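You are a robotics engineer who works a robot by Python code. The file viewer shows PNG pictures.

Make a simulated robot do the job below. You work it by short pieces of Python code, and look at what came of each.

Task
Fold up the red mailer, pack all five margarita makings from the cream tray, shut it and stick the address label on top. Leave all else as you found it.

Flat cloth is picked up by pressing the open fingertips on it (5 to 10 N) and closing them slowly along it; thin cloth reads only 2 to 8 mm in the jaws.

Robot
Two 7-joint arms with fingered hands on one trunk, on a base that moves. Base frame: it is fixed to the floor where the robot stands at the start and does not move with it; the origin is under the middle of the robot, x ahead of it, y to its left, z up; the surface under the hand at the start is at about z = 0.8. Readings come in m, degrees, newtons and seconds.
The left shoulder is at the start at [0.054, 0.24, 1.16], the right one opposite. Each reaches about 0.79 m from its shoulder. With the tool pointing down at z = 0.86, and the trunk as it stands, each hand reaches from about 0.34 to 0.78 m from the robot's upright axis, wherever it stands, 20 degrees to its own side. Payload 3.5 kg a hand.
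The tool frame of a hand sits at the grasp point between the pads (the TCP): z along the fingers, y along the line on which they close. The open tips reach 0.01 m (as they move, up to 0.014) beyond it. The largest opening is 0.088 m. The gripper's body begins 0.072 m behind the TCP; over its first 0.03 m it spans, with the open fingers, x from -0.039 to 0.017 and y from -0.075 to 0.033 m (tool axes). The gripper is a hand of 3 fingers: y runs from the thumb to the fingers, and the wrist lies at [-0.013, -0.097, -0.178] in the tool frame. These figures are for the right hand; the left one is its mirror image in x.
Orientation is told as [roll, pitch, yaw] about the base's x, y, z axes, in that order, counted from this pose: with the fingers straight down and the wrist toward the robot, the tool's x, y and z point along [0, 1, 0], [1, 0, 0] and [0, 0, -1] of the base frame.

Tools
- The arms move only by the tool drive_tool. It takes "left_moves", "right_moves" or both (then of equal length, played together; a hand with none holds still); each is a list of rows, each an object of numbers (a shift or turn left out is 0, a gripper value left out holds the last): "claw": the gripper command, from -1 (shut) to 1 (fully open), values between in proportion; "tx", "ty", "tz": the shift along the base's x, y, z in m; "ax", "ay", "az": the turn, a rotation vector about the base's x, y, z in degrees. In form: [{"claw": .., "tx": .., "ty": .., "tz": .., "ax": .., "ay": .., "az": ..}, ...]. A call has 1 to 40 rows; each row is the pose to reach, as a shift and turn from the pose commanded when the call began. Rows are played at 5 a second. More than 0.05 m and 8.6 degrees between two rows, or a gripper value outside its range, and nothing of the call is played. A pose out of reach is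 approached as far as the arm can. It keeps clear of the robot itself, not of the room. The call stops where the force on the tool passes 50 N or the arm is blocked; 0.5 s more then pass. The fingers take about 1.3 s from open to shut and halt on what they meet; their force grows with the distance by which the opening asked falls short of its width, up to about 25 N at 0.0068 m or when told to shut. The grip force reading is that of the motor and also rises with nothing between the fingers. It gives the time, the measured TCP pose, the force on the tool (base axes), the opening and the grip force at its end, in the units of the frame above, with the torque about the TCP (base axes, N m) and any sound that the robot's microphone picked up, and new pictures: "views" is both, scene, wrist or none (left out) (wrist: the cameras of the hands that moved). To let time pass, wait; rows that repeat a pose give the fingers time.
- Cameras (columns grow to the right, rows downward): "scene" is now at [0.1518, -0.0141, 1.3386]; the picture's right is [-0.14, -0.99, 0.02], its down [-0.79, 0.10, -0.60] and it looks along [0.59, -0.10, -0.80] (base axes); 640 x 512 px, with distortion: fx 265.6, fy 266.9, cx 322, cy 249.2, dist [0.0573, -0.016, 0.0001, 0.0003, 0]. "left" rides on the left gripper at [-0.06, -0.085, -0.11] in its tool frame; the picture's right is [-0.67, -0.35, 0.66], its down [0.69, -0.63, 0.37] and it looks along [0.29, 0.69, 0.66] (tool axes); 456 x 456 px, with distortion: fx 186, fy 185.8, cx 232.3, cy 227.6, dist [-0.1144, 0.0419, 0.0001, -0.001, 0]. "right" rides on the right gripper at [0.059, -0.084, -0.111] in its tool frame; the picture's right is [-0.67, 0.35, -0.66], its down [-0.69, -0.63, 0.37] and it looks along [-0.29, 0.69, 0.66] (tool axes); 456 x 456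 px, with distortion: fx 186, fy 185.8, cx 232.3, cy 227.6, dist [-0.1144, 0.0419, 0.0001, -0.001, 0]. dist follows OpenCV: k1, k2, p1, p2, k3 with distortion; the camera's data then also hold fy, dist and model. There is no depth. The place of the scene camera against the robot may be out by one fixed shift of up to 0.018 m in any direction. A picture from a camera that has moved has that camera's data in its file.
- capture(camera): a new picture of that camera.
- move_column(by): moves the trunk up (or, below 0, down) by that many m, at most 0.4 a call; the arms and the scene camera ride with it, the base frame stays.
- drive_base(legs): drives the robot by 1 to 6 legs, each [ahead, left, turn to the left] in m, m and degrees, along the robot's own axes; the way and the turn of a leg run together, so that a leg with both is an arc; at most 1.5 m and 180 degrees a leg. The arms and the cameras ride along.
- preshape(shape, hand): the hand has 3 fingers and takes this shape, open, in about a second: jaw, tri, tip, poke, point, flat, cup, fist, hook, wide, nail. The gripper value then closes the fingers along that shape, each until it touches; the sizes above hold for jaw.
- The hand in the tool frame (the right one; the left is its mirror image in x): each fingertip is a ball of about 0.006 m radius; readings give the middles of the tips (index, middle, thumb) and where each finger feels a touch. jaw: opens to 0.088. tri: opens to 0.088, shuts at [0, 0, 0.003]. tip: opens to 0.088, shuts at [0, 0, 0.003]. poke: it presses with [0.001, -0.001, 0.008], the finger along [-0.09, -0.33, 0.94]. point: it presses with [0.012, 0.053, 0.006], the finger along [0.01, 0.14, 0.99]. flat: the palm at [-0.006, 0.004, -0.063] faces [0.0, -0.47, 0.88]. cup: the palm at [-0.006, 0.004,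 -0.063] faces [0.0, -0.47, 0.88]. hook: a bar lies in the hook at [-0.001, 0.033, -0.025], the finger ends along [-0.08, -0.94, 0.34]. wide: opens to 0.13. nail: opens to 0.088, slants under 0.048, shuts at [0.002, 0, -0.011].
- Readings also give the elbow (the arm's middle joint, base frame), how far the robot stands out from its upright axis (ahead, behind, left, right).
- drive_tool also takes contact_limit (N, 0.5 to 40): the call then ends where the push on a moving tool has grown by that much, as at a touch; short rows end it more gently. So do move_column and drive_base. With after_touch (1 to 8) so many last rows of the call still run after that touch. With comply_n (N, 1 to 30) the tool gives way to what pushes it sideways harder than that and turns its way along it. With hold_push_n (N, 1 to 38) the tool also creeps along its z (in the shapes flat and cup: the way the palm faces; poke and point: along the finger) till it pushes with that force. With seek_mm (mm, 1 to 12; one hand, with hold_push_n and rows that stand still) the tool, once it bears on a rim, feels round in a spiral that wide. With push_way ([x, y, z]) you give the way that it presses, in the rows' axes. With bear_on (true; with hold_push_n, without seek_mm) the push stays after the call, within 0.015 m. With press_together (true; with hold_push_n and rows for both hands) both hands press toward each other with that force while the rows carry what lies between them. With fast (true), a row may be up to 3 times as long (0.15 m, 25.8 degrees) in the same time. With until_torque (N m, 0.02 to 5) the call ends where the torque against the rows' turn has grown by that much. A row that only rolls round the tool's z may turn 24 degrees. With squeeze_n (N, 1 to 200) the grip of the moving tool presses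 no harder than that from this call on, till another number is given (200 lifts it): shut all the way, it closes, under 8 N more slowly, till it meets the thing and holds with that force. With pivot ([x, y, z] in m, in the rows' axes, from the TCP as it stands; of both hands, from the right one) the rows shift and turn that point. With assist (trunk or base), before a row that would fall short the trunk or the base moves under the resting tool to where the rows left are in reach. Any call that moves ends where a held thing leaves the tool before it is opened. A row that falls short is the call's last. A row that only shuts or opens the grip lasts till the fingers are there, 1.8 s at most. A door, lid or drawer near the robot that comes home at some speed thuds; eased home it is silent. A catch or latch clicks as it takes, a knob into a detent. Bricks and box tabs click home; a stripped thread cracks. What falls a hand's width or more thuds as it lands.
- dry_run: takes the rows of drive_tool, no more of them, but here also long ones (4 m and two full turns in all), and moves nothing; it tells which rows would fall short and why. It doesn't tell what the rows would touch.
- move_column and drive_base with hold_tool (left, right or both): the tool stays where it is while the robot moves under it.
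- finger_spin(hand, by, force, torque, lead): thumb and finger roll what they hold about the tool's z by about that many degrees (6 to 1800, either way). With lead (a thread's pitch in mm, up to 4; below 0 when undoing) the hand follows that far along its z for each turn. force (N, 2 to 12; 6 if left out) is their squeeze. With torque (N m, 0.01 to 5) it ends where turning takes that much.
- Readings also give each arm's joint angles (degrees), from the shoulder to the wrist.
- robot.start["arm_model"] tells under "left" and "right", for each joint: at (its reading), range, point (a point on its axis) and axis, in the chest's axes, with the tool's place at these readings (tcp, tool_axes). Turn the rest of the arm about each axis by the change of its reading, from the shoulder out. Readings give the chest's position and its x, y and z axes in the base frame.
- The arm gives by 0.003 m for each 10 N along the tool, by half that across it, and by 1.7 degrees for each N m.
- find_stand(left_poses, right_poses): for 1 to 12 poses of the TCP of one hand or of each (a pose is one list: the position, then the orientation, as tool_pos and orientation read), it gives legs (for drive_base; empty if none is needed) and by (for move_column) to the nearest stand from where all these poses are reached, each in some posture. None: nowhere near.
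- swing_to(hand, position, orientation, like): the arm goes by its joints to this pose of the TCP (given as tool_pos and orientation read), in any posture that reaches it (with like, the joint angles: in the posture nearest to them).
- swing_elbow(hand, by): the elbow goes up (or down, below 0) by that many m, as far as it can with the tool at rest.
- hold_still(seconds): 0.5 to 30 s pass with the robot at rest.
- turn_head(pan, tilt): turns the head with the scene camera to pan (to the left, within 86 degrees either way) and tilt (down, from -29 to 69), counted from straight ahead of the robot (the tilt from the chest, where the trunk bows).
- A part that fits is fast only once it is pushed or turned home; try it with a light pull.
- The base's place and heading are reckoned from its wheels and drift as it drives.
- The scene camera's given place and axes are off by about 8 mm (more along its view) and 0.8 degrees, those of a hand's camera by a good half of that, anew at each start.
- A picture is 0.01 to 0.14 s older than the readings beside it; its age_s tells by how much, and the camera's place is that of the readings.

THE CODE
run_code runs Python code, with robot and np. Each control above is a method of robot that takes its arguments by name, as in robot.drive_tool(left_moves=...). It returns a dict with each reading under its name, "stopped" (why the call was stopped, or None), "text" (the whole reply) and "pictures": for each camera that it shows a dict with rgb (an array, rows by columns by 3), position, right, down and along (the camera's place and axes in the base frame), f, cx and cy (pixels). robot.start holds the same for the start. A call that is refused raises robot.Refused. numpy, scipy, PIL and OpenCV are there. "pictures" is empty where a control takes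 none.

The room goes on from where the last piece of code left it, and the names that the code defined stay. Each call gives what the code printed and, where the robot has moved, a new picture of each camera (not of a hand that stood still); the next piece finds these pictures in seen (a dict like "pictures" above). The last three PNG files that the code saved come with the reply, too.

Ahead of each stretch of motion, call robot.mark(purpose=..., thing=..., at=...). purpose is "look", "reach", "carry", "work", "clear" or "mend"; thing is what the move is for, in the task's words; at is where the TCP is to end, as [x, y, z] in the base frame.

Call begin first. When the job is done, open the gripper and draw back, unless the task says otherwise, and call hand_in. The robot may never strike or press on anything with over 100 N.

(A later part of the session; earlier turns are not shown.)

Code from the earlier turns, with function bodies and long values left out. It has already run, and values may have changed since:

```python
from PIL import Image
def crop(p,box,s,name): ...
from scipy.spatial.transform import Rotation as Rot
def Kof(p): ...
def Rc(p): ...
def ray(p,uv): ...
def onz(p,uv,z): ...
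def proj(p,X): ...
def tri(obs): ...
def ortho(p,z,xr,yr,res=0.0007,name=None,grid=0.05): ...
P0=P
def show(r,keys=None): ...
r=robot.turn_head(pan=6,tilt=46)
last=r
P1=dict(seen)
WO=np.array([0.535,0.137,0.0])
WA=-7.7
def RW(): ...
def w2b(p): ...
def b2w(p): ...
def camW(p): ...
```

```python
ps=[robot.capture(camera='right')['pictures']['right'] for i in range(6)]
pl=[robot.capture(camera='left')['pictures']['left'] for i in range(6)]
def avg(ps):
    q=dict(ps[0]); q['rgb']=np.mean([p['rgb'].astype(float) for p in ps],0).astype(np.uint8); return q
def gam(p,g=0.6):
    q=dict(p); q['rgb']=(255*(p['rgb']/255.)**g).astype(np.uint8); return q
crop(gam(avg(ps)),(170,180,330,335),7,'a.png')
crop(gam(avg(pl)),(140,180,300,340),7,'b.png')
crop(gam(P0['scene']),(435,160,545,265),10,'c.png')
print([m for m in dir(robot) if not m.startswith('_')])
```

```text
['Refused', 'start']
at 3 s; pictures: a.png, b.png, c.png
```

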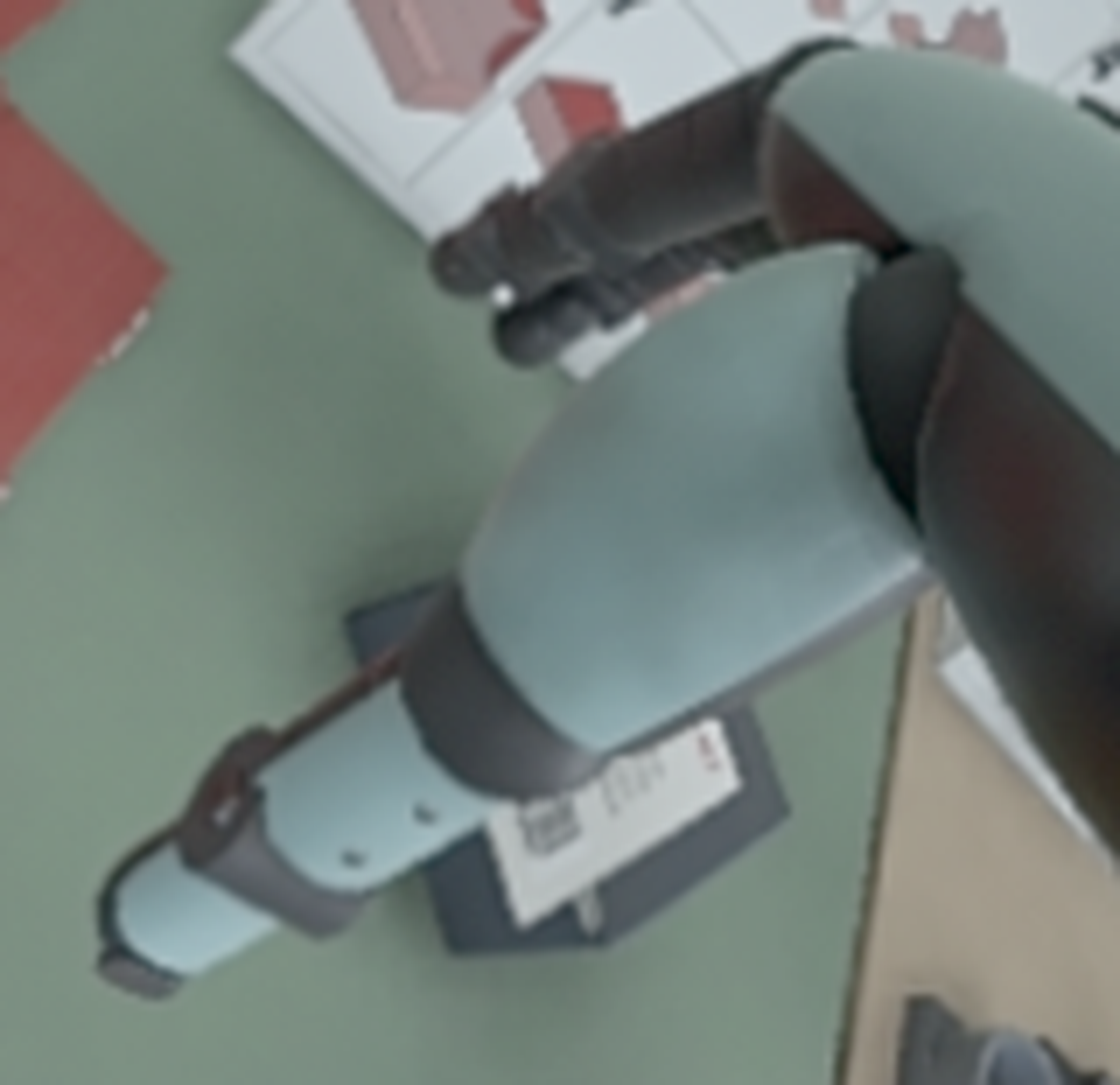

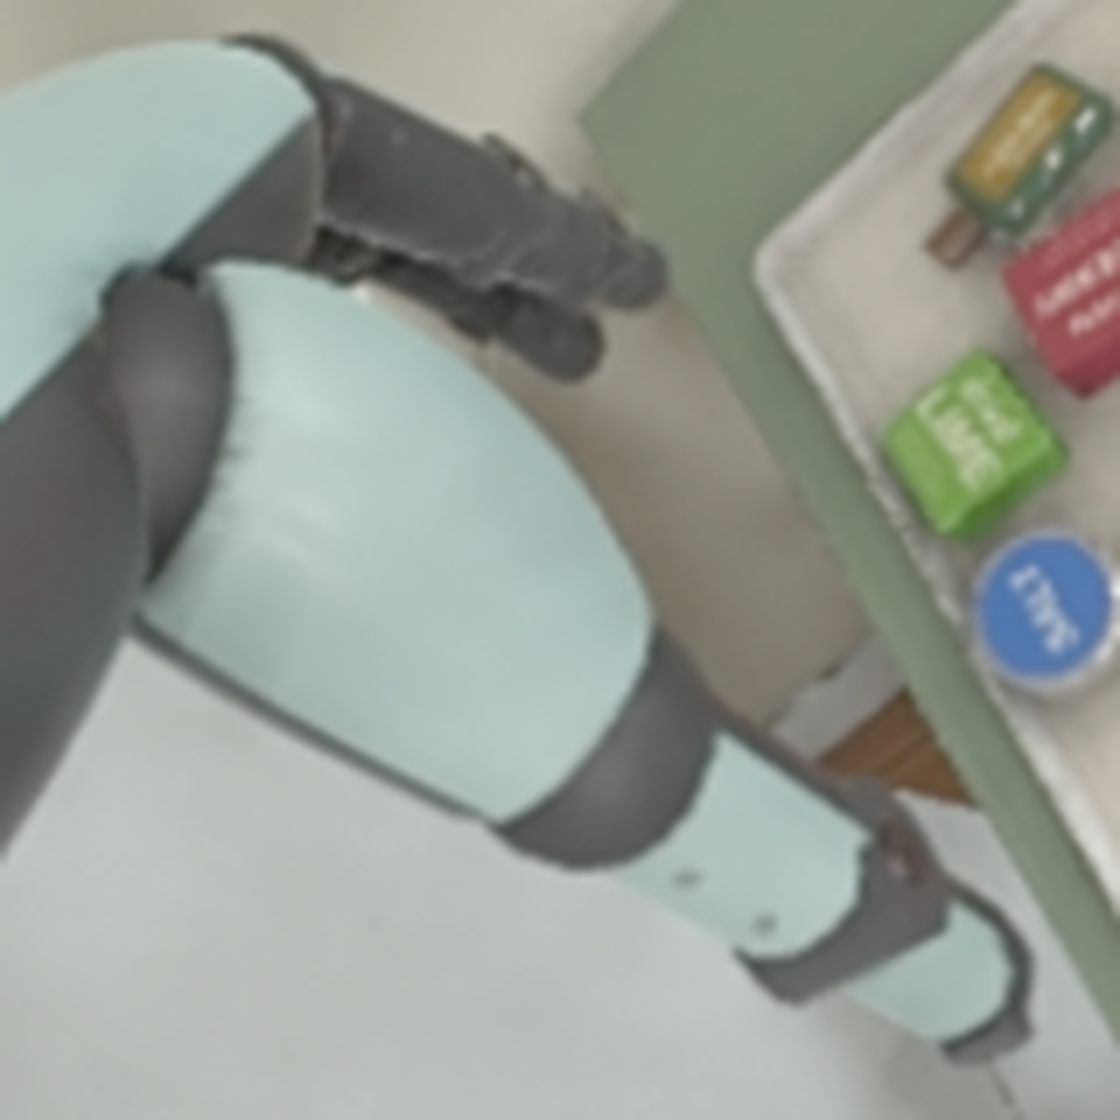

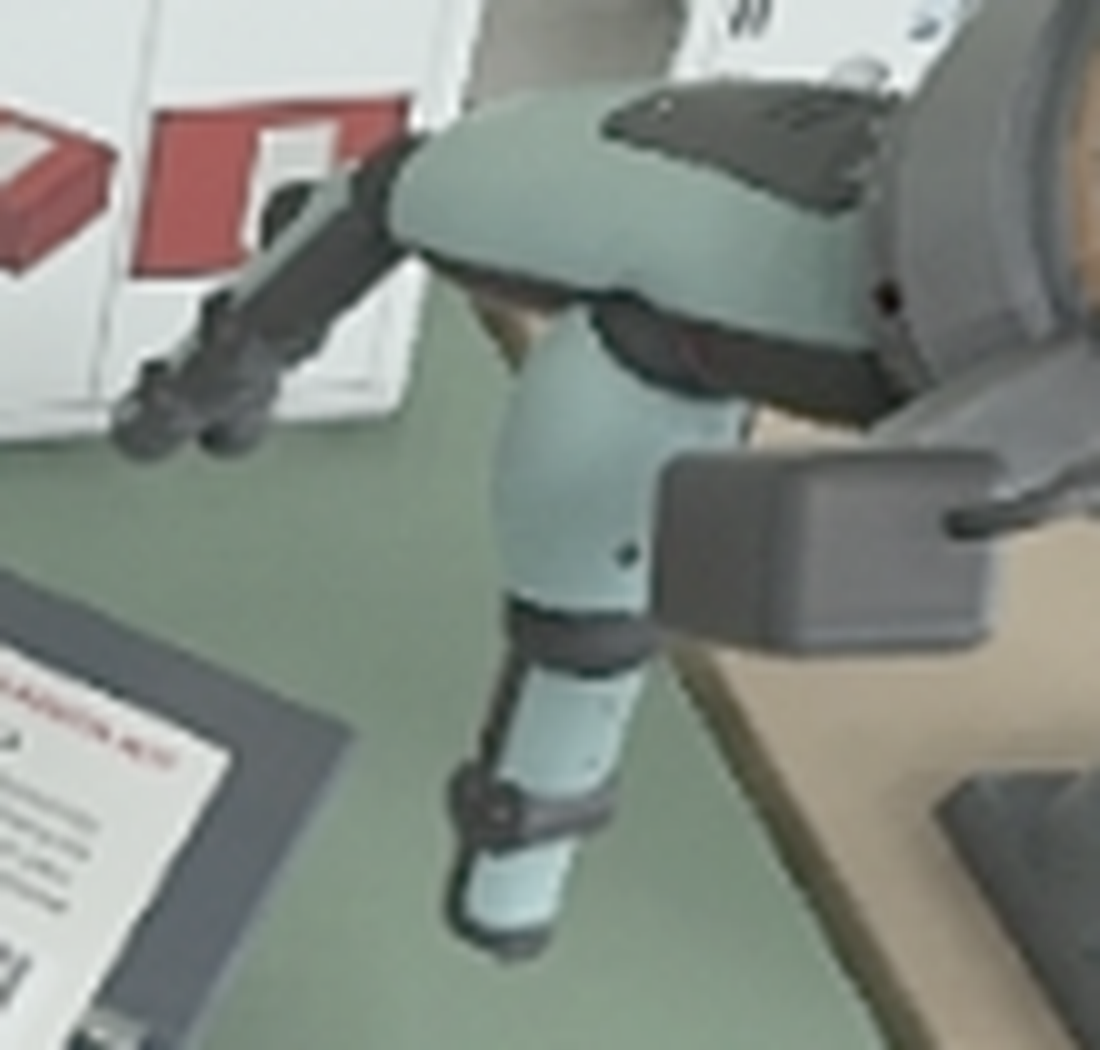

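```python
from scipy.spatial.transform import Slerp
from scipy.interpolate import PchipInterpolator
WO=w2b([-0.002,0.007,0]); 
R0=np.array([[0,1,0],[1,0,0],[0,0,-1.]]).T
def E(ax,a): return Rot.from_euler(ax,a,degrees=True).as_matrix()
def ori(yaw=0,pitch=0,roll=0): return E('z',yaw)@E('y',-pitch)@E('x',roll)@R0   # in W; pitch>0: fingers point ahead
def poseW(r,h):
    return b2w(r[h+'_tool_pos']), RW().T@E('xyz',r[h+'_orientation'])@R0
def ypr(R):
    a=Rot.from_matrix(R@R0.T).as_euler('xyz',degrees=True); return np.array([a[2],-a[1],a[0]])
def eulB(R): return Rot.from_matrix(RW()@R@R0.T).as_euler('xyz',degrees=True).tolist()
def claw(op): return float(np.clip(op/0.088*2-1,-1,1))
def tipsW(r,h):
    p,R=poseW(r,h); return p+np.array(r[h+'_fingertips'])@R.T
def rows_of(h,poses,ref=None):
    p0,Rr=ref if ref is not None else poseW(last,h); out=[]
    for q in poses:
        d=RW()@(np.array(q[0])-p0); rv=RW()@Rot.from_matrix(q[1]@Rr.T).as_rotvec(degrees=True)
        row=dict(tx=d[0],ty=d[1],tz=d[2],ax=rv[0],ay=rv[1],az=rv[2])
        if len(q)>2 and q[2] is not None: row['claw']=q[2]
        out.append({k:round(float(v),5) for k,v in row.items()})
    return out
def path(h,wps,n=None,step=0.04,astep=7.5,start=None,ease=True):
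    # smooth path from the present pose through waypoints (pos,R[,claw]); returns poses
    p0,Rr=start if start is not None else poseW(last,h)
    Ps=[p0]+[np.array(w[0],float) for w in wps]; Rs=[Rr]
    for w in wps: Rs.append(Rs[-1] if w[1] is None else w[1])
    cs=[None]+[(w[2] if len(w)>2 else None) for w in wps]
    seg=[max(np.linalg.norm(Ps[i+1]-Ps[i])/step,np.degrees(Rot.from_matrix(Rs[i+1]@Rs[i].T).magnitude())/astep,1e-3) for i in range(len(wps))]
    s=np.r_[0,np.cumsum(seg)]; f=PchipInterpolator(s,np.array(Ps)); sl=Slerp(s,Rot.from_matrix(np.array(Rs)))
    def mk(n):
        t=np.arange(1,n+1)/n
        if ease and n>=5:
            w=np.ones(n); w[0]=0.6; w[-1]=0.4; w[-2]=0.8; t=np.cumsum(w)/w.sum()
        ss=np.clip(t*s[-1],0,s[-1]); out=[]
        for x in ss:
            i=min(int(np.searchsorted(s,x-1e-9)),len(s)-1); out.append((f(x),sl(x).as_matrix(),cs[i]))
        return out
    if n: return mk(n)
    n=max(1,int(np.ceil(s[-1]-1e-6)))
    while True:
        o=mk(n); q=[(p0,Rr)]+o
        if all(np.linalg.norm(q[i+1][0]-q[i][0])<=min(0.049,step*1.2) and np.degrees(Rot.from_matrix(q[i+1][1]@q[i][1].T).magnitude())<=8.4 for i in range(n)): return o
        n+=1
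def both(wl,wr,**k):
    n=max(len(path('left',wl,**k)),len(path('right',wr,**k)))
    return path('left',wl,n=n,**k),path('right',wr,n=n,**k)
def stat(r=None,hs=('left','right')):
    r=r or last
    print('t',r['time'],'stopped:',r['stopped'])
    for h in hs:
        p,R=poseW(r,h); print(' ',h,'W',p,'ypr',ypr(R).round(1),'F',(np.array(r[h+'_ft_force'])@RW()).round(1),'gap',r[h+'_finger_gap'],'grip',r[h+'_finger_force'])
    known=('time','left_tool','right_tool','left_ori','right_ori','left_ft','right_ft','left_wrist','right_wrist','left_finger_','right_finger_','left_shape','right_shape','left_fingertips','right_fingertips','left_elbow','right_elbow','trunk tr','robot x','stands out','chest','head pan','left_joint','right_joint')
    for l in r['text'].split('\n'):
        if not l.startswith(known): print('  >',l)
def go(L=None,R=None,**k):
    global last
    a={}
    if L is not None: a['left_moves']=rows_of('left',L)
    if R is not None: a['right_moves']=rows_of('right',R)
    last=robot.drive_tool(**a,**k); stat(last,[h for h,x in(('left',L),('right',R)) if x is not None]); return last
def dry(L=None,R=None):
    a={}
    if L is not None: a['left_moves']=rows_of('left',L)
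    if R is not None: a['right_moves']=rows_of('right',R)
    r=robot.dry_run(**a); print(r['text']); return r
def mark(purpose,thing,pW): robot.mark(purpose=purpose,thing=thing,at=[round(float(x),4) for x in w2b(pW)])
stat()
L,R=both([([0.01,0.12,0.93],ori(-80)),([0.01,0.065,0.83],ori(-85))],[([-0.17,-0.08,0.90],ori(0,15)),([-0.16,-0.065,0.83],ori(0,15))])
print(len(L)); d=dry(L,R); print(d.keys())
```

```text
t 3.4 stopped: None
  left W [-0.0719  0.4769  1.0962] ypr [ 0.1 -0.1 -0. ] F [-0.1 -0.1 -0.6] gap 0.0878 grip 0.0
  right W [-0.1312 -0.2916  1.0326] ypr [ 0.3 -0.1  0. ] F [ 0.1  1.1 -0.2] gap 0.0879 grip 0.0
14
right hand would fall short: row 1, 2, 3, 4, 5, 6, 7, 8, 9, 10, 11, 12, 13, 14 (row 1: joint 4 at its end (1 is at the shoulder); short by 0.008 m and 0.0 degrees; another posture of the arm reaches the last pose; with assist the robot looks for a place from which the rows are in reach)
left fingertips at the last pose, as now bent (base frame): [[0.544, 0.159, 0.829], [0.558, 0.157, 0.828], [0.554, 0.258, 0.83]]
right fingertips at the last pose, as now bent (base frame): [[0.414, 0.099, 0.842], [0.413, 0.085, 0.841], [0.318, 0.107, 0.817]]
dict_keys(['stopped', 'text', 'right hand would fall short', 'left fingertips at the last pose, as now bent (base frame)', 'right fingertips at the last pose, as now bent (base frame)', 'pictures'])
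at 3 s; pictures: scene
```

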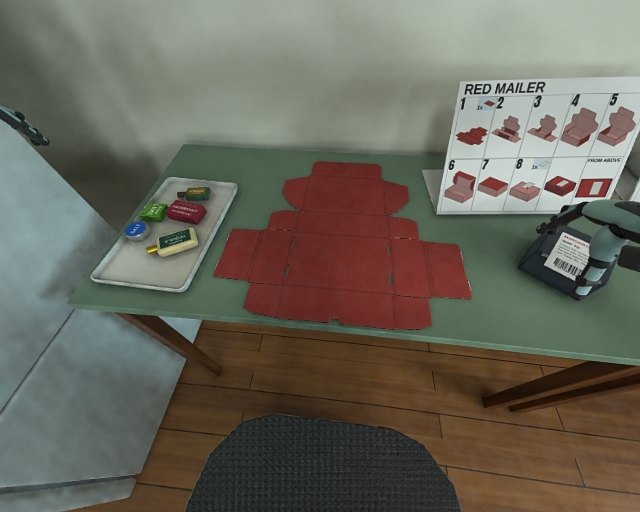

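```python
from scipy.optimize import least_squares
AM=robot.start['arm_model']
def fk_chest(h,q):
    m=AM[h]; R=np.eye(3); t=np.zeros(3); pts=[]
    for i in range(7):
        a=np.array(m['axis'][i]); a=a/np.linalg.norm(a); p=np.array(m['point'][i])
        pts.append(R@p+t)
        Ri=Rot.from_rotvec(a*np.radians(q[i]-m['at'][i])).as_matrix()
        t=t+R@(p-Ri@p); R=R@Ri
    T=np.array(m['tool_axes']).T; U,_,V=np.linalg.svd(T); T=U@V
    return R@np.array(m['tcp'])+t, R@T, np.array(pts)
def chestW(r=None,d=(0,0,0)):
    r=r or last; C=np.array(r['chest axes']).T; U,_,V=np.linalg.svd(C)
    return b2w(r['chest position'])+np.array(d), RW().T@U@V
def fk(h,q,ch=None):
    c,C=ch or chestW(); p,R,pts=fk_chest(h,q); return c+C@p, C@R, c+pts@C.T
def ik(h,p,R,q0,ch=None,wq=0.0005):
    ch=ch or chestW(); lo,hi=np.array(AM[h]['range']).T; q0=np.clip(np.array(q0,float),lo+1.01,hi-1.01)
    def f(q):
        a,B,_=fk(h,q,ch); return np.r_[(a-p)*100,Rot.from_matrix(B@R.T).as_rotvec()*20,(q-q0)*wq]
    s=least_squares(f,q0,bounds=(lo+1,hi-1),max_nfev=60); e=f(s.x)
    return s.x,np.linalg.norm(e[:3])/100,np.degrees(np.linalg.norm(e[3:6])/20)
for h in('left','right'):
    p,R,pts=fk(h,last[h+'_joint angles']); print(h,p,ypr(R),poseW(last,h)[0]); print(pts); print('tool frame j5,j6,j7',(pts[4:]-p)@R)
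print(chestW())
for dz,du in((0,0),(0.08,0),(0,-0.05),(0.05,-0.04)):
  print('dz,du',dz,du)
  for (p,R) in (([-0.145,-0.065,0.81],ori(0,15)),([-0.145,-0.065,0.81],ori(0,0)),([-0.14,-0.065,0.81],ori(30,15)),([-0.06,-0.065,0.88],ori(0,0)),([0.2,-0.17,0.81],ori(90,15)),([0.33,-0.11,0.81],ori(60,15))):
    q,e,a=ik('right',np.array(p),R,last['right_joint angles'],chestW(d=(du,0,dz))); print('  ',p,q.round(0),round(e,4),round(a,1))
```

```text
left [-0.0747  0.4768  1.098 ] [0.2006 0.0243 0.0098] [-0.0719  0.4769  1.0962]
[[-0.4713  0.1671  1.1589]
 [-0.4642  0.2341  1.1594]
 [-0.4489  0.3193  1.1339]
 [-0.3903  0.5195  1.0919]
 [-0.3132  0.528   1.1483]
 [-0.1716  0.4891  1.2758]
 [-0.1385  0.4893  1.2318]]
tool frame j5,j6,j7 [[ 0.052  -0.2383 -0.0504]
 [ 0.0127 -0.0968 -0.1778]
 [ 0.0127 -0.0637 -0.1339]]
right [-0.1337 -0.2925  1.0339] [ 0.1966 -0.0703  0.0373] [-0.1312 -0.2916  1.0326]
[[-0.4704 -0.179   1.159 ]
 [-0.4614 -0.2458  1.1598]
 [-0.4429 -0.3318  1.1392]
 [-0.3728 -0.5289  1.1007]
 [-0.3101 -0.467   1.1385]
 [-0.2303 -0.3055  1.2118]
 [-0.1972 -0.3054  1.1678]]
tool frame j5,j6,j7 [[-0.1738 -0.1772 -0.1045]
 [-0.0126 -0.0968 -0.1778]
 [-0.0126 -0.0637 -0.1339]]
(array([-0.5082, -0.0056,  1.1627]), array([[ 0.9921, -0.0028,  0.1253],
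       [ 0.0027,  1.    ,  0.0008],
       [-0.1253, -0.0004,  0.9921]]))
dz,du 0 0
   [-0.145, -0.065, 0.81] [  30.   30.  -66.  126.   19. -115.  113.] 0.0 0.0
   [-0.145, -0.065, 0.81] [  34.   28.  -58.  125.   45. -122.  113.] 0.0 0.0
   [-0.14, -0.065, 0.81] [ 22.  39. -53. 129.  20. -73.  66.] 0.0 0.0
   [-0.06, -0.065, 0.88] [  55.   34.  -57.  117.   64. -118.  116.] 0.0 0.0
   [0.2, -0.17, 0.81] [ 75.  23. -58.  11. 149. -75. -84.] 0.0567 15.3
   [0.33, -0.11, 0.81] [  82.   15. -128.   11.   21.   33.   75.] 0.1097 19.5
dz,du 0.08 0
   [-0.145, -0.065, 0.81] [ 27.  29. -71. 113.   6. -99. 114.] 0.0 0.0
   [-0.145, -0.065, 0.81] [  28.   27.  -62.  113.   27. -102.  105.] 0.0 0.0
   [-0.14, -0.065, 0.81] [ 16.  35. -55. 115.   7. -56.  61.] 0.0 0.0
   [-0.06, -0.065, 0.88] [  47.   31.  -60.  109.   47. -104.  107.] 0.0 0.0
   [0.2, -0.17, 0.81] [ 67.  19. -37.  11. 125. -68. -91.] 0.0753 18.9
   [0.33, -0.11, 0.81] [ 71.  14. -61.  11. 141. -28. -84.] 0.1366 21.0
dz,du 0 -0.05
   [-0.145, -0.065, 0.81] [  35.   30.  -62.  119.   22. -108.  109.] 0.0 0.0
   [-0.145, -0.065, 0.81] [  41.   30.  -58.  116.   47. -113.  110.] 0.0 0.0
   [-0.14, -0.065, 0.81] [ 26.  37. -49. 120.  26. -69.  60.] 0.0 0.0
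   [-0.06, -0.065, 0.88] [  61.   35.  -58.  106.   62. -107.  108.] 0.0 0.0
   [0.2, -0.17, 0.81] [ 76.  23. -59.  11. 147. -67. -87.] 0.084 21.5
   [0.33, -0.11, 0.81] [  81.   16. -103.   11.   -5.   27.   80.] 0.1481 23.8
dz,du 0.05 -0.04
   [-0.145, -0.065, 0.81] [ 31.  29. -66. 113.  12. -99. 109.] 0.0 0.0
   [-0.145, -0.065, 0.81] [  33.   27.  -58.  111.   34. -104.  103.] 0.0 0.0
   [-0.14, -0.065, 0.81] [ 23.  35. -52. 114.  16. -60.  60.] 0.0 0.0
   [-0.06, -0.065, 0.88] [  51.   30.  -56.  104.   51. -104.  102.] 0.0 0.0
   [0.2, -0.17, 0.81] [ 72.  21. -57.  11. 144. -63. -91.] 0.0899 22.2
   [0.33, -0.11, 0.81] [ 77.  15. -93.  11. -14.  25.  78.] 0.1566 23.5
at 3 s; pictures: none, as the robot has not moved
```

```python
WL=[([0.01,0.17,0.97],ori(-60)),([0.01,0.065,0.835],ori(-85))]
WR=[([-0.10,-0.22,0.93],ori(0,3)),([-0.13,-0.09,0.87],ori(0,10)),([-0.145,-0.06,0.835],ori(0,15),claw(0.04))]
L,R=both(WL,WR); print(len(L)); d=dry(L,R)
def iktrace(h,poses,q=None,ch=None,every=3):
    q=q if q is not None else last[h+'_joint angles']
    for i,w in enumerate(poses):
        q,e,a=ik(h,np.array(w[0]),w[1],q,ch)
        if i%every==0 or i==len(poses)-1: print('  ',h,i,np.array(w[0]).round(3),q.round(0),'err',round(e,4),round(a,1),'elbow',fk(h,q,ch)[2][3].round(2))
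    return q
iktrace('left',L); iktrace('right',R)
```

```text
14
every row is in reach
left fingertips at the last pose, as now bent (base frame): [[0.544, 0.159, 0.834], [0.558, 0.157, 0.833], [0.554, 0.258, 0.835]]
right fingertips at the last pose, as now bent (base frame): [[0.429, 0.102, 0.847], [0.429, 0.088, 0.846], [0.334, 0.11, 0.822]]
   left 0 [-0.062  0.451  1.093] [  25.   72.   20.  105.  111. -116.   50.] err 0.0 0.0 elbow [-0.38  0.51  1.09]
   left 3 [-0.021  0.332  1.062] [  40.   60.    4.  107.  109. -115.   42.] err 0.0 0.0 elbow [-0.31  0.47  1.06]
   left 6 [0.005 0.228 1.01 ] [  46.   44.   -6.  103.  104. -114.   27.] err 0.0 0.0 elbow [-0.26  0.41  1.02]
   left 9 [0.01  0.141 0.944] [  47.   30.  -12.   95.  100. -112.    8.] err 0.0 0.0 elbow [-0.24  0.35  0.98]
   left 12 [0.01  0.073 0.85 ] [  46.   18.  -17.   79.   93. -105.  -18.] err 0.0 0.0 elbow [-0.24  0.28  0.95]
   left 13 [0.01  0.065 0.835] [  47.   16.  -17.   76.   92. -104.  -22.] err 0.0 0.0 elbow [-0.24  0.28  0.95]
   right 0 [-0.125 -0.285  1.018] [  27.   72.   -3.  142.   97. -114.   94.] err 0.0 0.0 elbow [-0.36 -0.52  1.08]
   right 3 [-0.103 -0.245  0.954] [  28.   59.  -18.  140.   77. -116.   95.] err 0.0 0.0 elbow [-0.34 -0.49  1.02]
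   right 6 [-0.103 -0.189  0.913] [  29.   47.  -31.  139.   61. -119.   99.] err 0.0 0.0 elbow [-0.33 -0.44  0.97]
   right 9 [-0.121 -0.116  0.885] [  31.   34.  -45.  137.   47. -127.  106.] err 0.0 0.0 elbow [-0.32 -0.38  0.93]
   right 12 [-0.142 -0.066  0.843] [  31.   28.  -61.  131.   27. -123.  113.] err 0.0 0.0 elbow [-0.32 -0.35  0.91]
   right 13 [-0.145 -0.06   0.835] [  31.   28.  -64.  129.   24. -121.  114.] err 0.0 0.0 elbow [-0.32 -0.35  0.91]
at 3 s; pictures: scene
```

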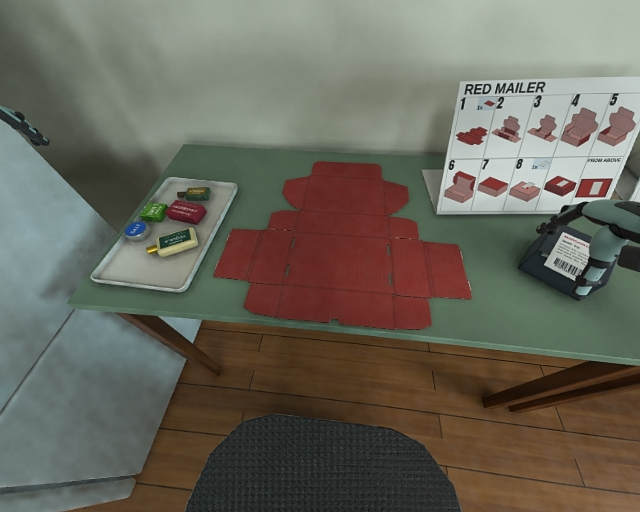

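```python
mark("reach","red mailer",[-0.145,-0.06,0.84])
last=robot.preshape(shape='nail',hand='right'); print(last['right_fingertips'])
WL=[([0.01,0.17,0.97],ori(-60)),([0.01,0.065,0.835],ori(-85))]
WR=[([-0.10,-0.22,0.93],ori(0,3),claw(0.04)),([-0.13,-0.09,0.87],ori(0,10)),([-0.145,-0.06,0.84],ori(0,15))]
L,R=both(WL,WR); r=go(L,R)
print(r['right_fingertips'],tipsW(r,'right'),tipsW(r,'left'),r['right_joint angles'],r['left_joint angles'])
```

```text
[[0.0004, 0.0495, 0.0022], [-0.007, -0.0028, -0.0384], [-0.0005, -0.0498, 0.0008]]
t 8.3 stopped: None
  left W [0.0088 0.0656 0.8358] ypr [-84.9  -0.1  -0.1] F [ 1.3  0.4 -0.5] gap 0.0878 grip 0.0
  right W [-0.1451 -0.061   0.8418] ypr [-0.2 14.8  0. ] F [ 1.2  0.2 -1.3] gap 0.0408 grip 0.0
  > left joints allow a turn about the tool's z of: [70.0, -110.0]
  > right joints allow a turn about the tool's z of: [50.0, -110.0]
[[0.0008, 0.0258, -0.01], [-0.0074, -0.0023, -0.0403], [0.0007, -0.0266, -0.0124]] [[-0.1227 -0.0603  0.8581]
 [-0.1576 -0.0684  0.8802]
 [-0.174  -0.0602  0.847 ]] [[0.0083 0.016  0.8343]
 [0.0218 0.0167 0.8326]
 [0.0043 0.1157 0.8354]] [30.4, 27.2, -62.6, 130.9, 25.5, -123.9, 113.4] [46.2, 17.1, -18.1, 77.9, 92.3, -104.4, -20.3]
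at 8 s; pictures: scene, right, left
```

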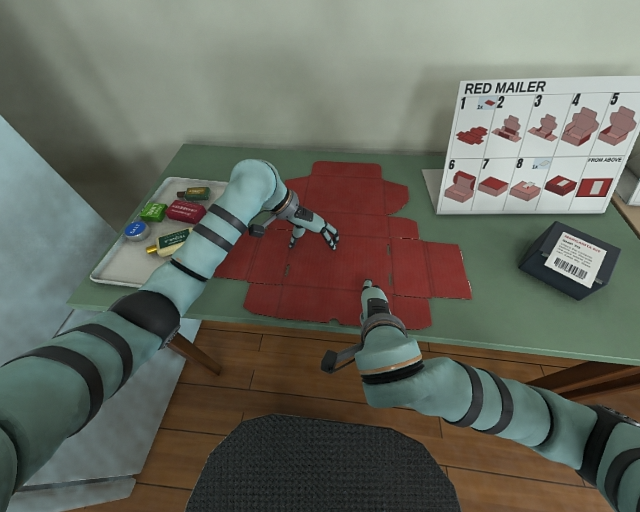

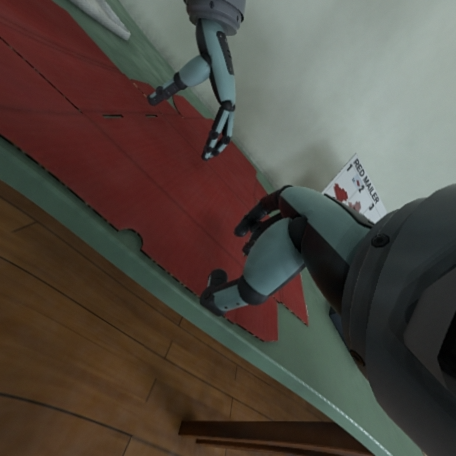

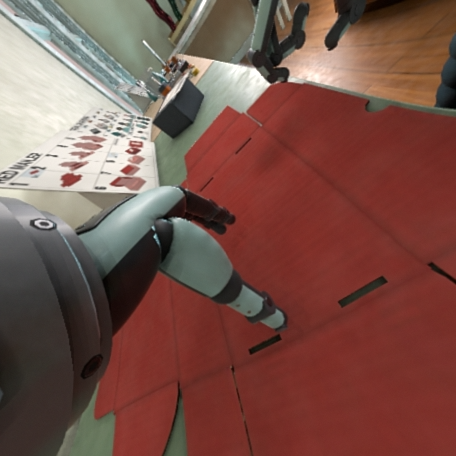

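```python
def cap(c,n=3): return avg([robot.capture(camera=c)['pictures'][c] for i in range(n)])
A={c:cap(c) for c in('left','right','scene')}; P2=A
crop(gam(A['left']),(230,0,380,120),8,'a.png')
crop(gam(A['right']),(170,180,330,345),7,'b.png')
a=ortho(camW(A['right']),0.803,(-0.2,0.1),(-0.22,0.22),0.0004); b=ortho(camW(A['left']),0.803,(-0.2,0.1),(-0.22,0.22),0.0004)
Image.fromarray(np.vstack([a,b])).save('c.png')
```

```text
at 8 s; pictures: a.png, b.png, c.png
```

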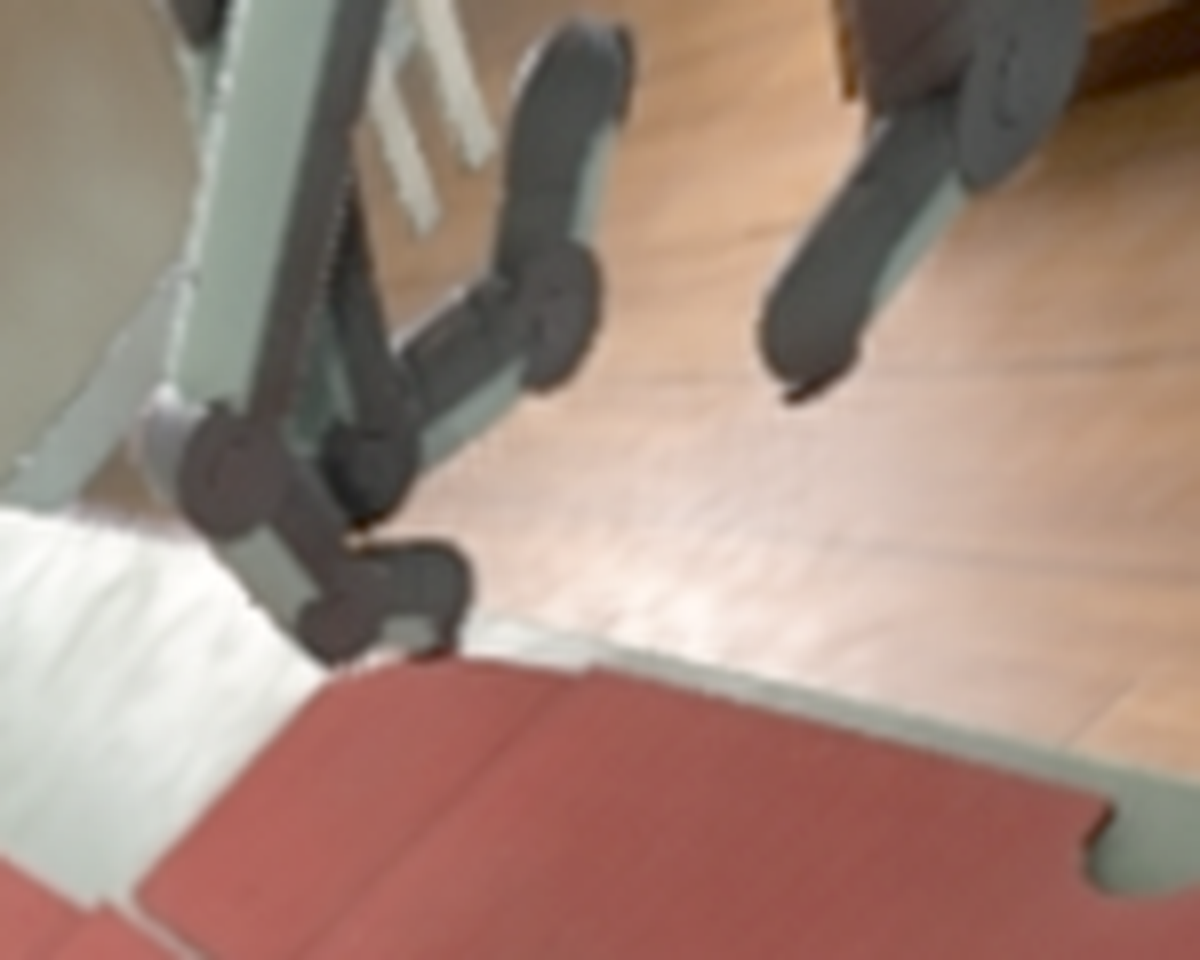

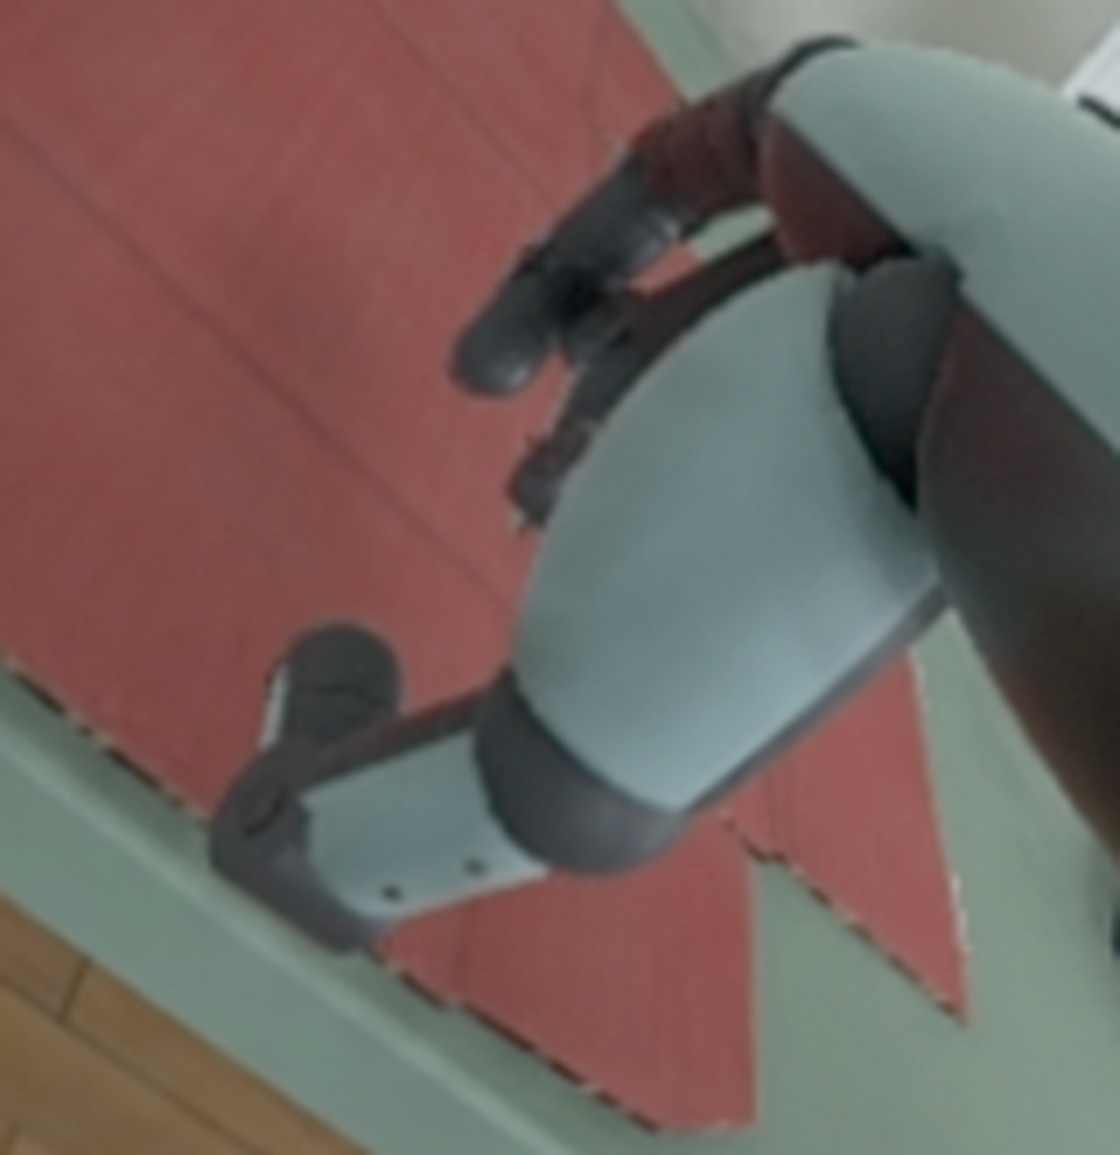

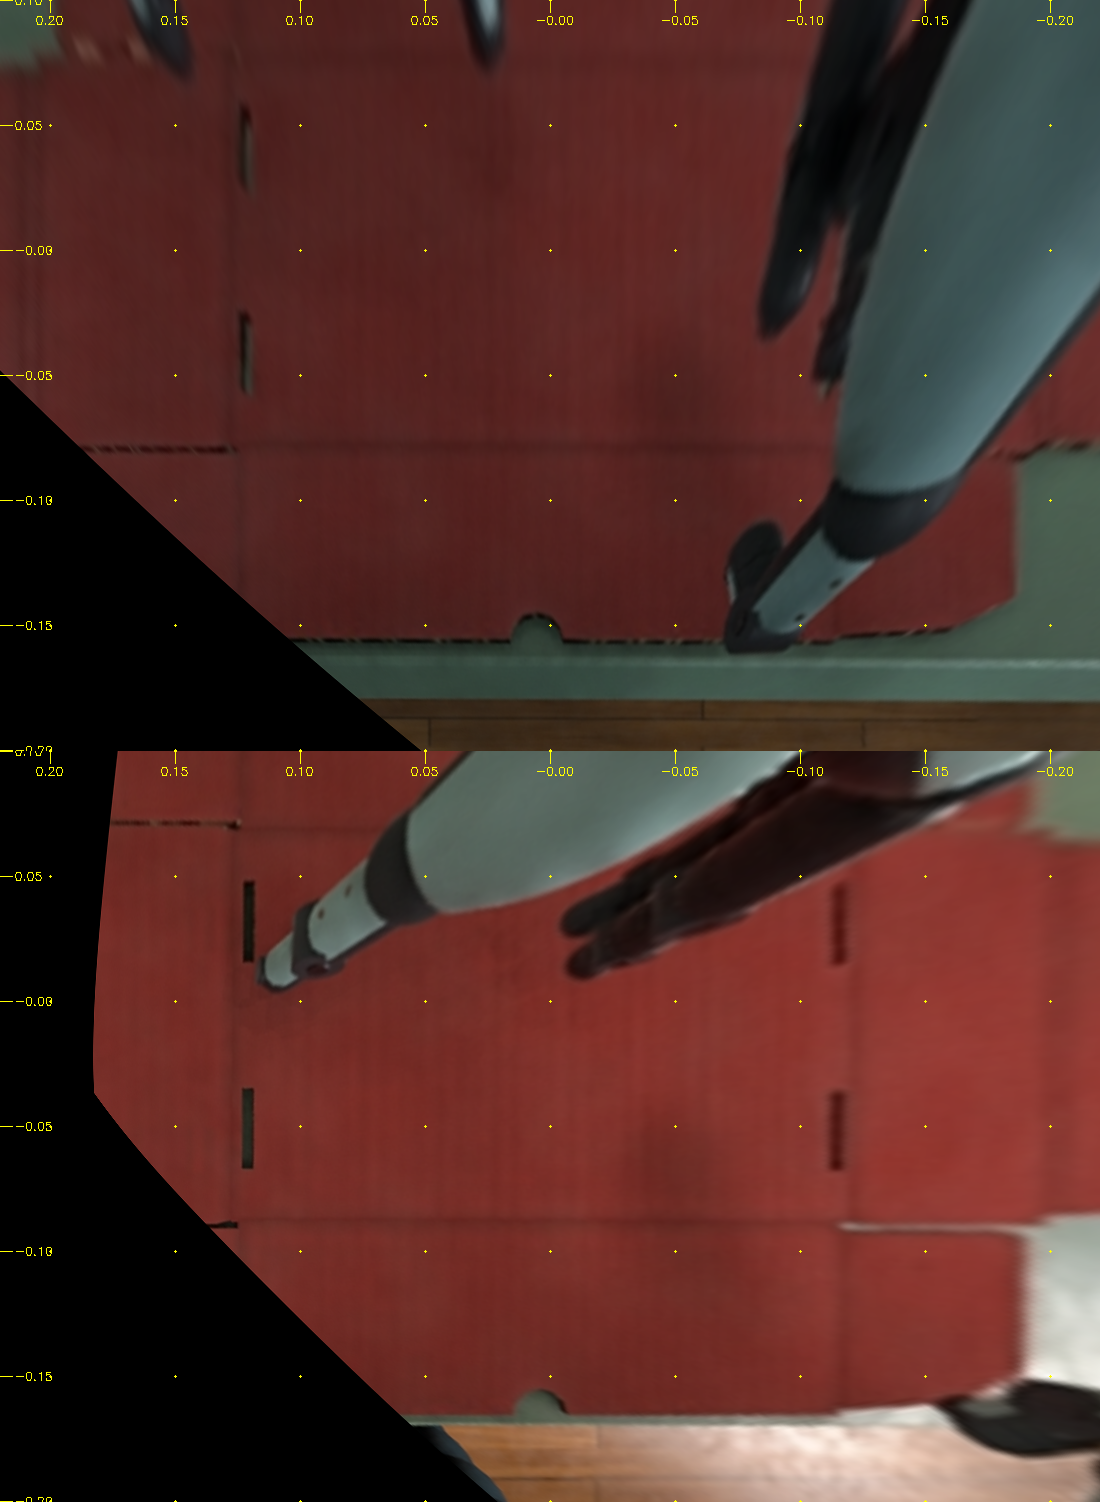

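```python
mark("work","red mailer",[0.009,0.062,0.812])
p,Rl=poseW(last,'left')
r=go(L=[([0.009,0.062,0.824],Rl)]+[([0.009,0.062,0.82],Rl)]*6,hold_push_n=7,bear_on=True)
print(tipsW(r,'left'),r['left_fingertips'])
```

```text
t 10.0 stopped: None
  left W [0.0087 0.0618 0.8116] ypr [-84.8   0.6   0.1] F [-0.3  1.2  6.4] gap 0.0872 grip 0.0
  > left_mean force: [0.18, 0.74, 4.56]
  > left_still pressing with: 7
  > left_touch: [-, [0.008, 0.0532, 0.0092], -]
  > right_mean force: [0.19, -0.02, 0.19]
  > left joints allow a turn about the tool's z of: [60.0, -100.0]
[[0.0083 0.0123 0.8107]
 [0.0218 0.013  0.809 ]
 [0.0041 0.1119 0.8106]] [[-0.0049, 0.0493, 0.0014], [0.0086, 0.0498, 0.0031], [-0.0001, -0.0503, 0.0005]]
at 10 s; pictures: scene, left
```

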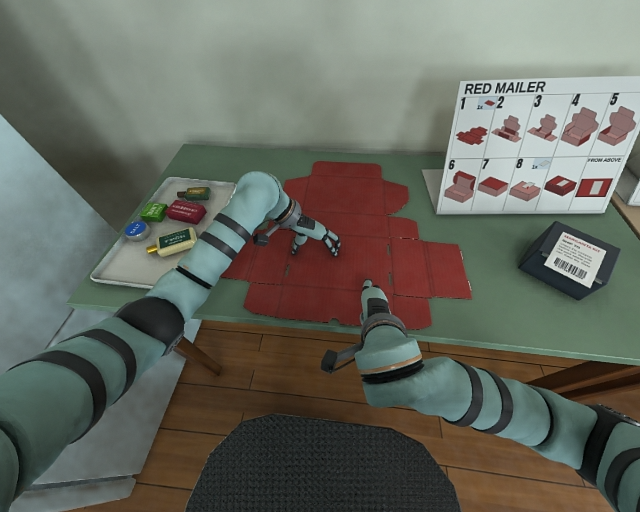

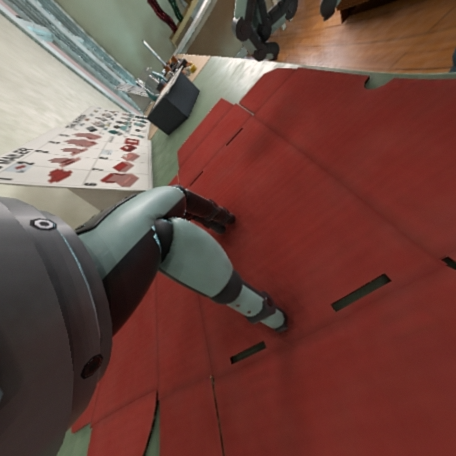

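```python
P3=dict(seen); r3=last
WOold=np.array([0.535,0.137,0.0])
def pix_from_ortho(p,col,row,top,left,res,z,old=False):
    w=np.array([top-row*res,left-col*res,z]); b=w@RW().T+(WOold if old else WO); return proj(p,b)[0]
obs=[]
def add(cam,p,d,top,left,res,z,old):
    for k,(c,rw) in d.items(): obs.append((cam,p,k,pix_from_ortho(p,c,rw,top,left,res,z,old)))
add('scene',P1['scene'],dict(sBL=(318,621),sFL=(318,764),sBR=(720,621),sFR=(722,765),oBL=(34,572),oFL=(34,820),oBR=(1005,567),oFR=(1006,817),n=(520,944),dL=(207,222),dR=(829,218),eBL=(186,462),eBR=(851,457),eFL=(189,932),eFR=(852,931)),0.42,0.33,0.0006,0.802,True)
add('right',P1['right'],dict(sBR=(733,632),sFR=(732,771),oBR=(1010,583),oFR=(1011,824),dL=(234,236),dR=(841,235),eBL=(212,468),eBR=(859,470),eFR=(860,935)),0.42,0.33,0.0006,0.802,True)
add('left',P1['left'],dict(oBL=(566,588),oFL=(564,832),dL=(740,241),eBL=(717,480)),0.42,0.63,0.0006,0.802,True)
add('right',P2['right'],dict(sBL=(246,150),sFL=(245,353),n=(537,614),eFR=(1015,597)),0.1,0.22,0.0004,0.803,False)
add('left',P2['left'],dict(sBL=(249,172),sFL=(248,378),sBR=(839,174),sFR=(837,380),n=(540,639)),0.1,0.22,0.0004,0.803,False)
# fingertips
fob=[]
def tipB(r,h,i): return w2b(tipsW(r,h)[i])
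for i,uv in enumerate([(236.6,216.9),(245.2,226.6),(190.9,310.9)]): fob.append(('right',P0['right'],tipB(robot.start,'right',i),np.array(uv),1.5))
for i,uv in enumerate([(229.5,218.4),(220.2,228.8),(279.5,320.2)]): fob.append(('left',P0['left'],tipB(robot.start,'left',i),np.array(uv),1.5))
fob.append(('left',P2['left'],w2b([-0.1227,-0.0603,0.8581]),np.array([282.8,73.3]),1.5))
fob.append(('left',P2['left'],w2b([-0.174,-0.0602,0.847]),np.array([331.0,41.4]),1.5))
for c,p,X,uv,s in fob: print(c,proj(p,X)[0],uv)
crop(gam(P2['right']),(130,60,260,180),8,'a.png'); crop(gam(P3['scene']),(280,220,380,310),10,'b.png')
print(proj(P2['right'],w2b([[0.0083,0.016,0.8343],[0.0218,0.0167,0.8326],[0.0043,0.1157,0.8354]])))
print(proj(P3['scene'],w2b(tipsW(r3,'left'))),proj(P3['scene'],w2b(tipsW(r3,'right'))))
```

```text
right [239.5542 220.9879] [236.6 216.9]
right [249.6214 229.5464] [245.2 226.6]
right [196.8089 321.6161] [190.9 310.9]
left [223.3665 222.4007] [229.5 218.4]
left [215.5763 232.0338] [220.2 228.8]
left [267.1789 323.8203] [279.5 320.2]
left [277.2807  77.5665] [282.8  73.3]
left [325.1686  40.3189] [331.   41.4]
[[207.0462 157.7526]
 [208.5452 156.415 ]
 [152.8777  99.7014]]
[[338.6234 256.404 ]
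 [338.6968 252.2912]
 [297.7898 254.5613]] [[371.6717 300.1135]
 [377.965  312.779 ]
 [371.0402 327.8982]]
at 10 s; pictures: a.png, b.png
```

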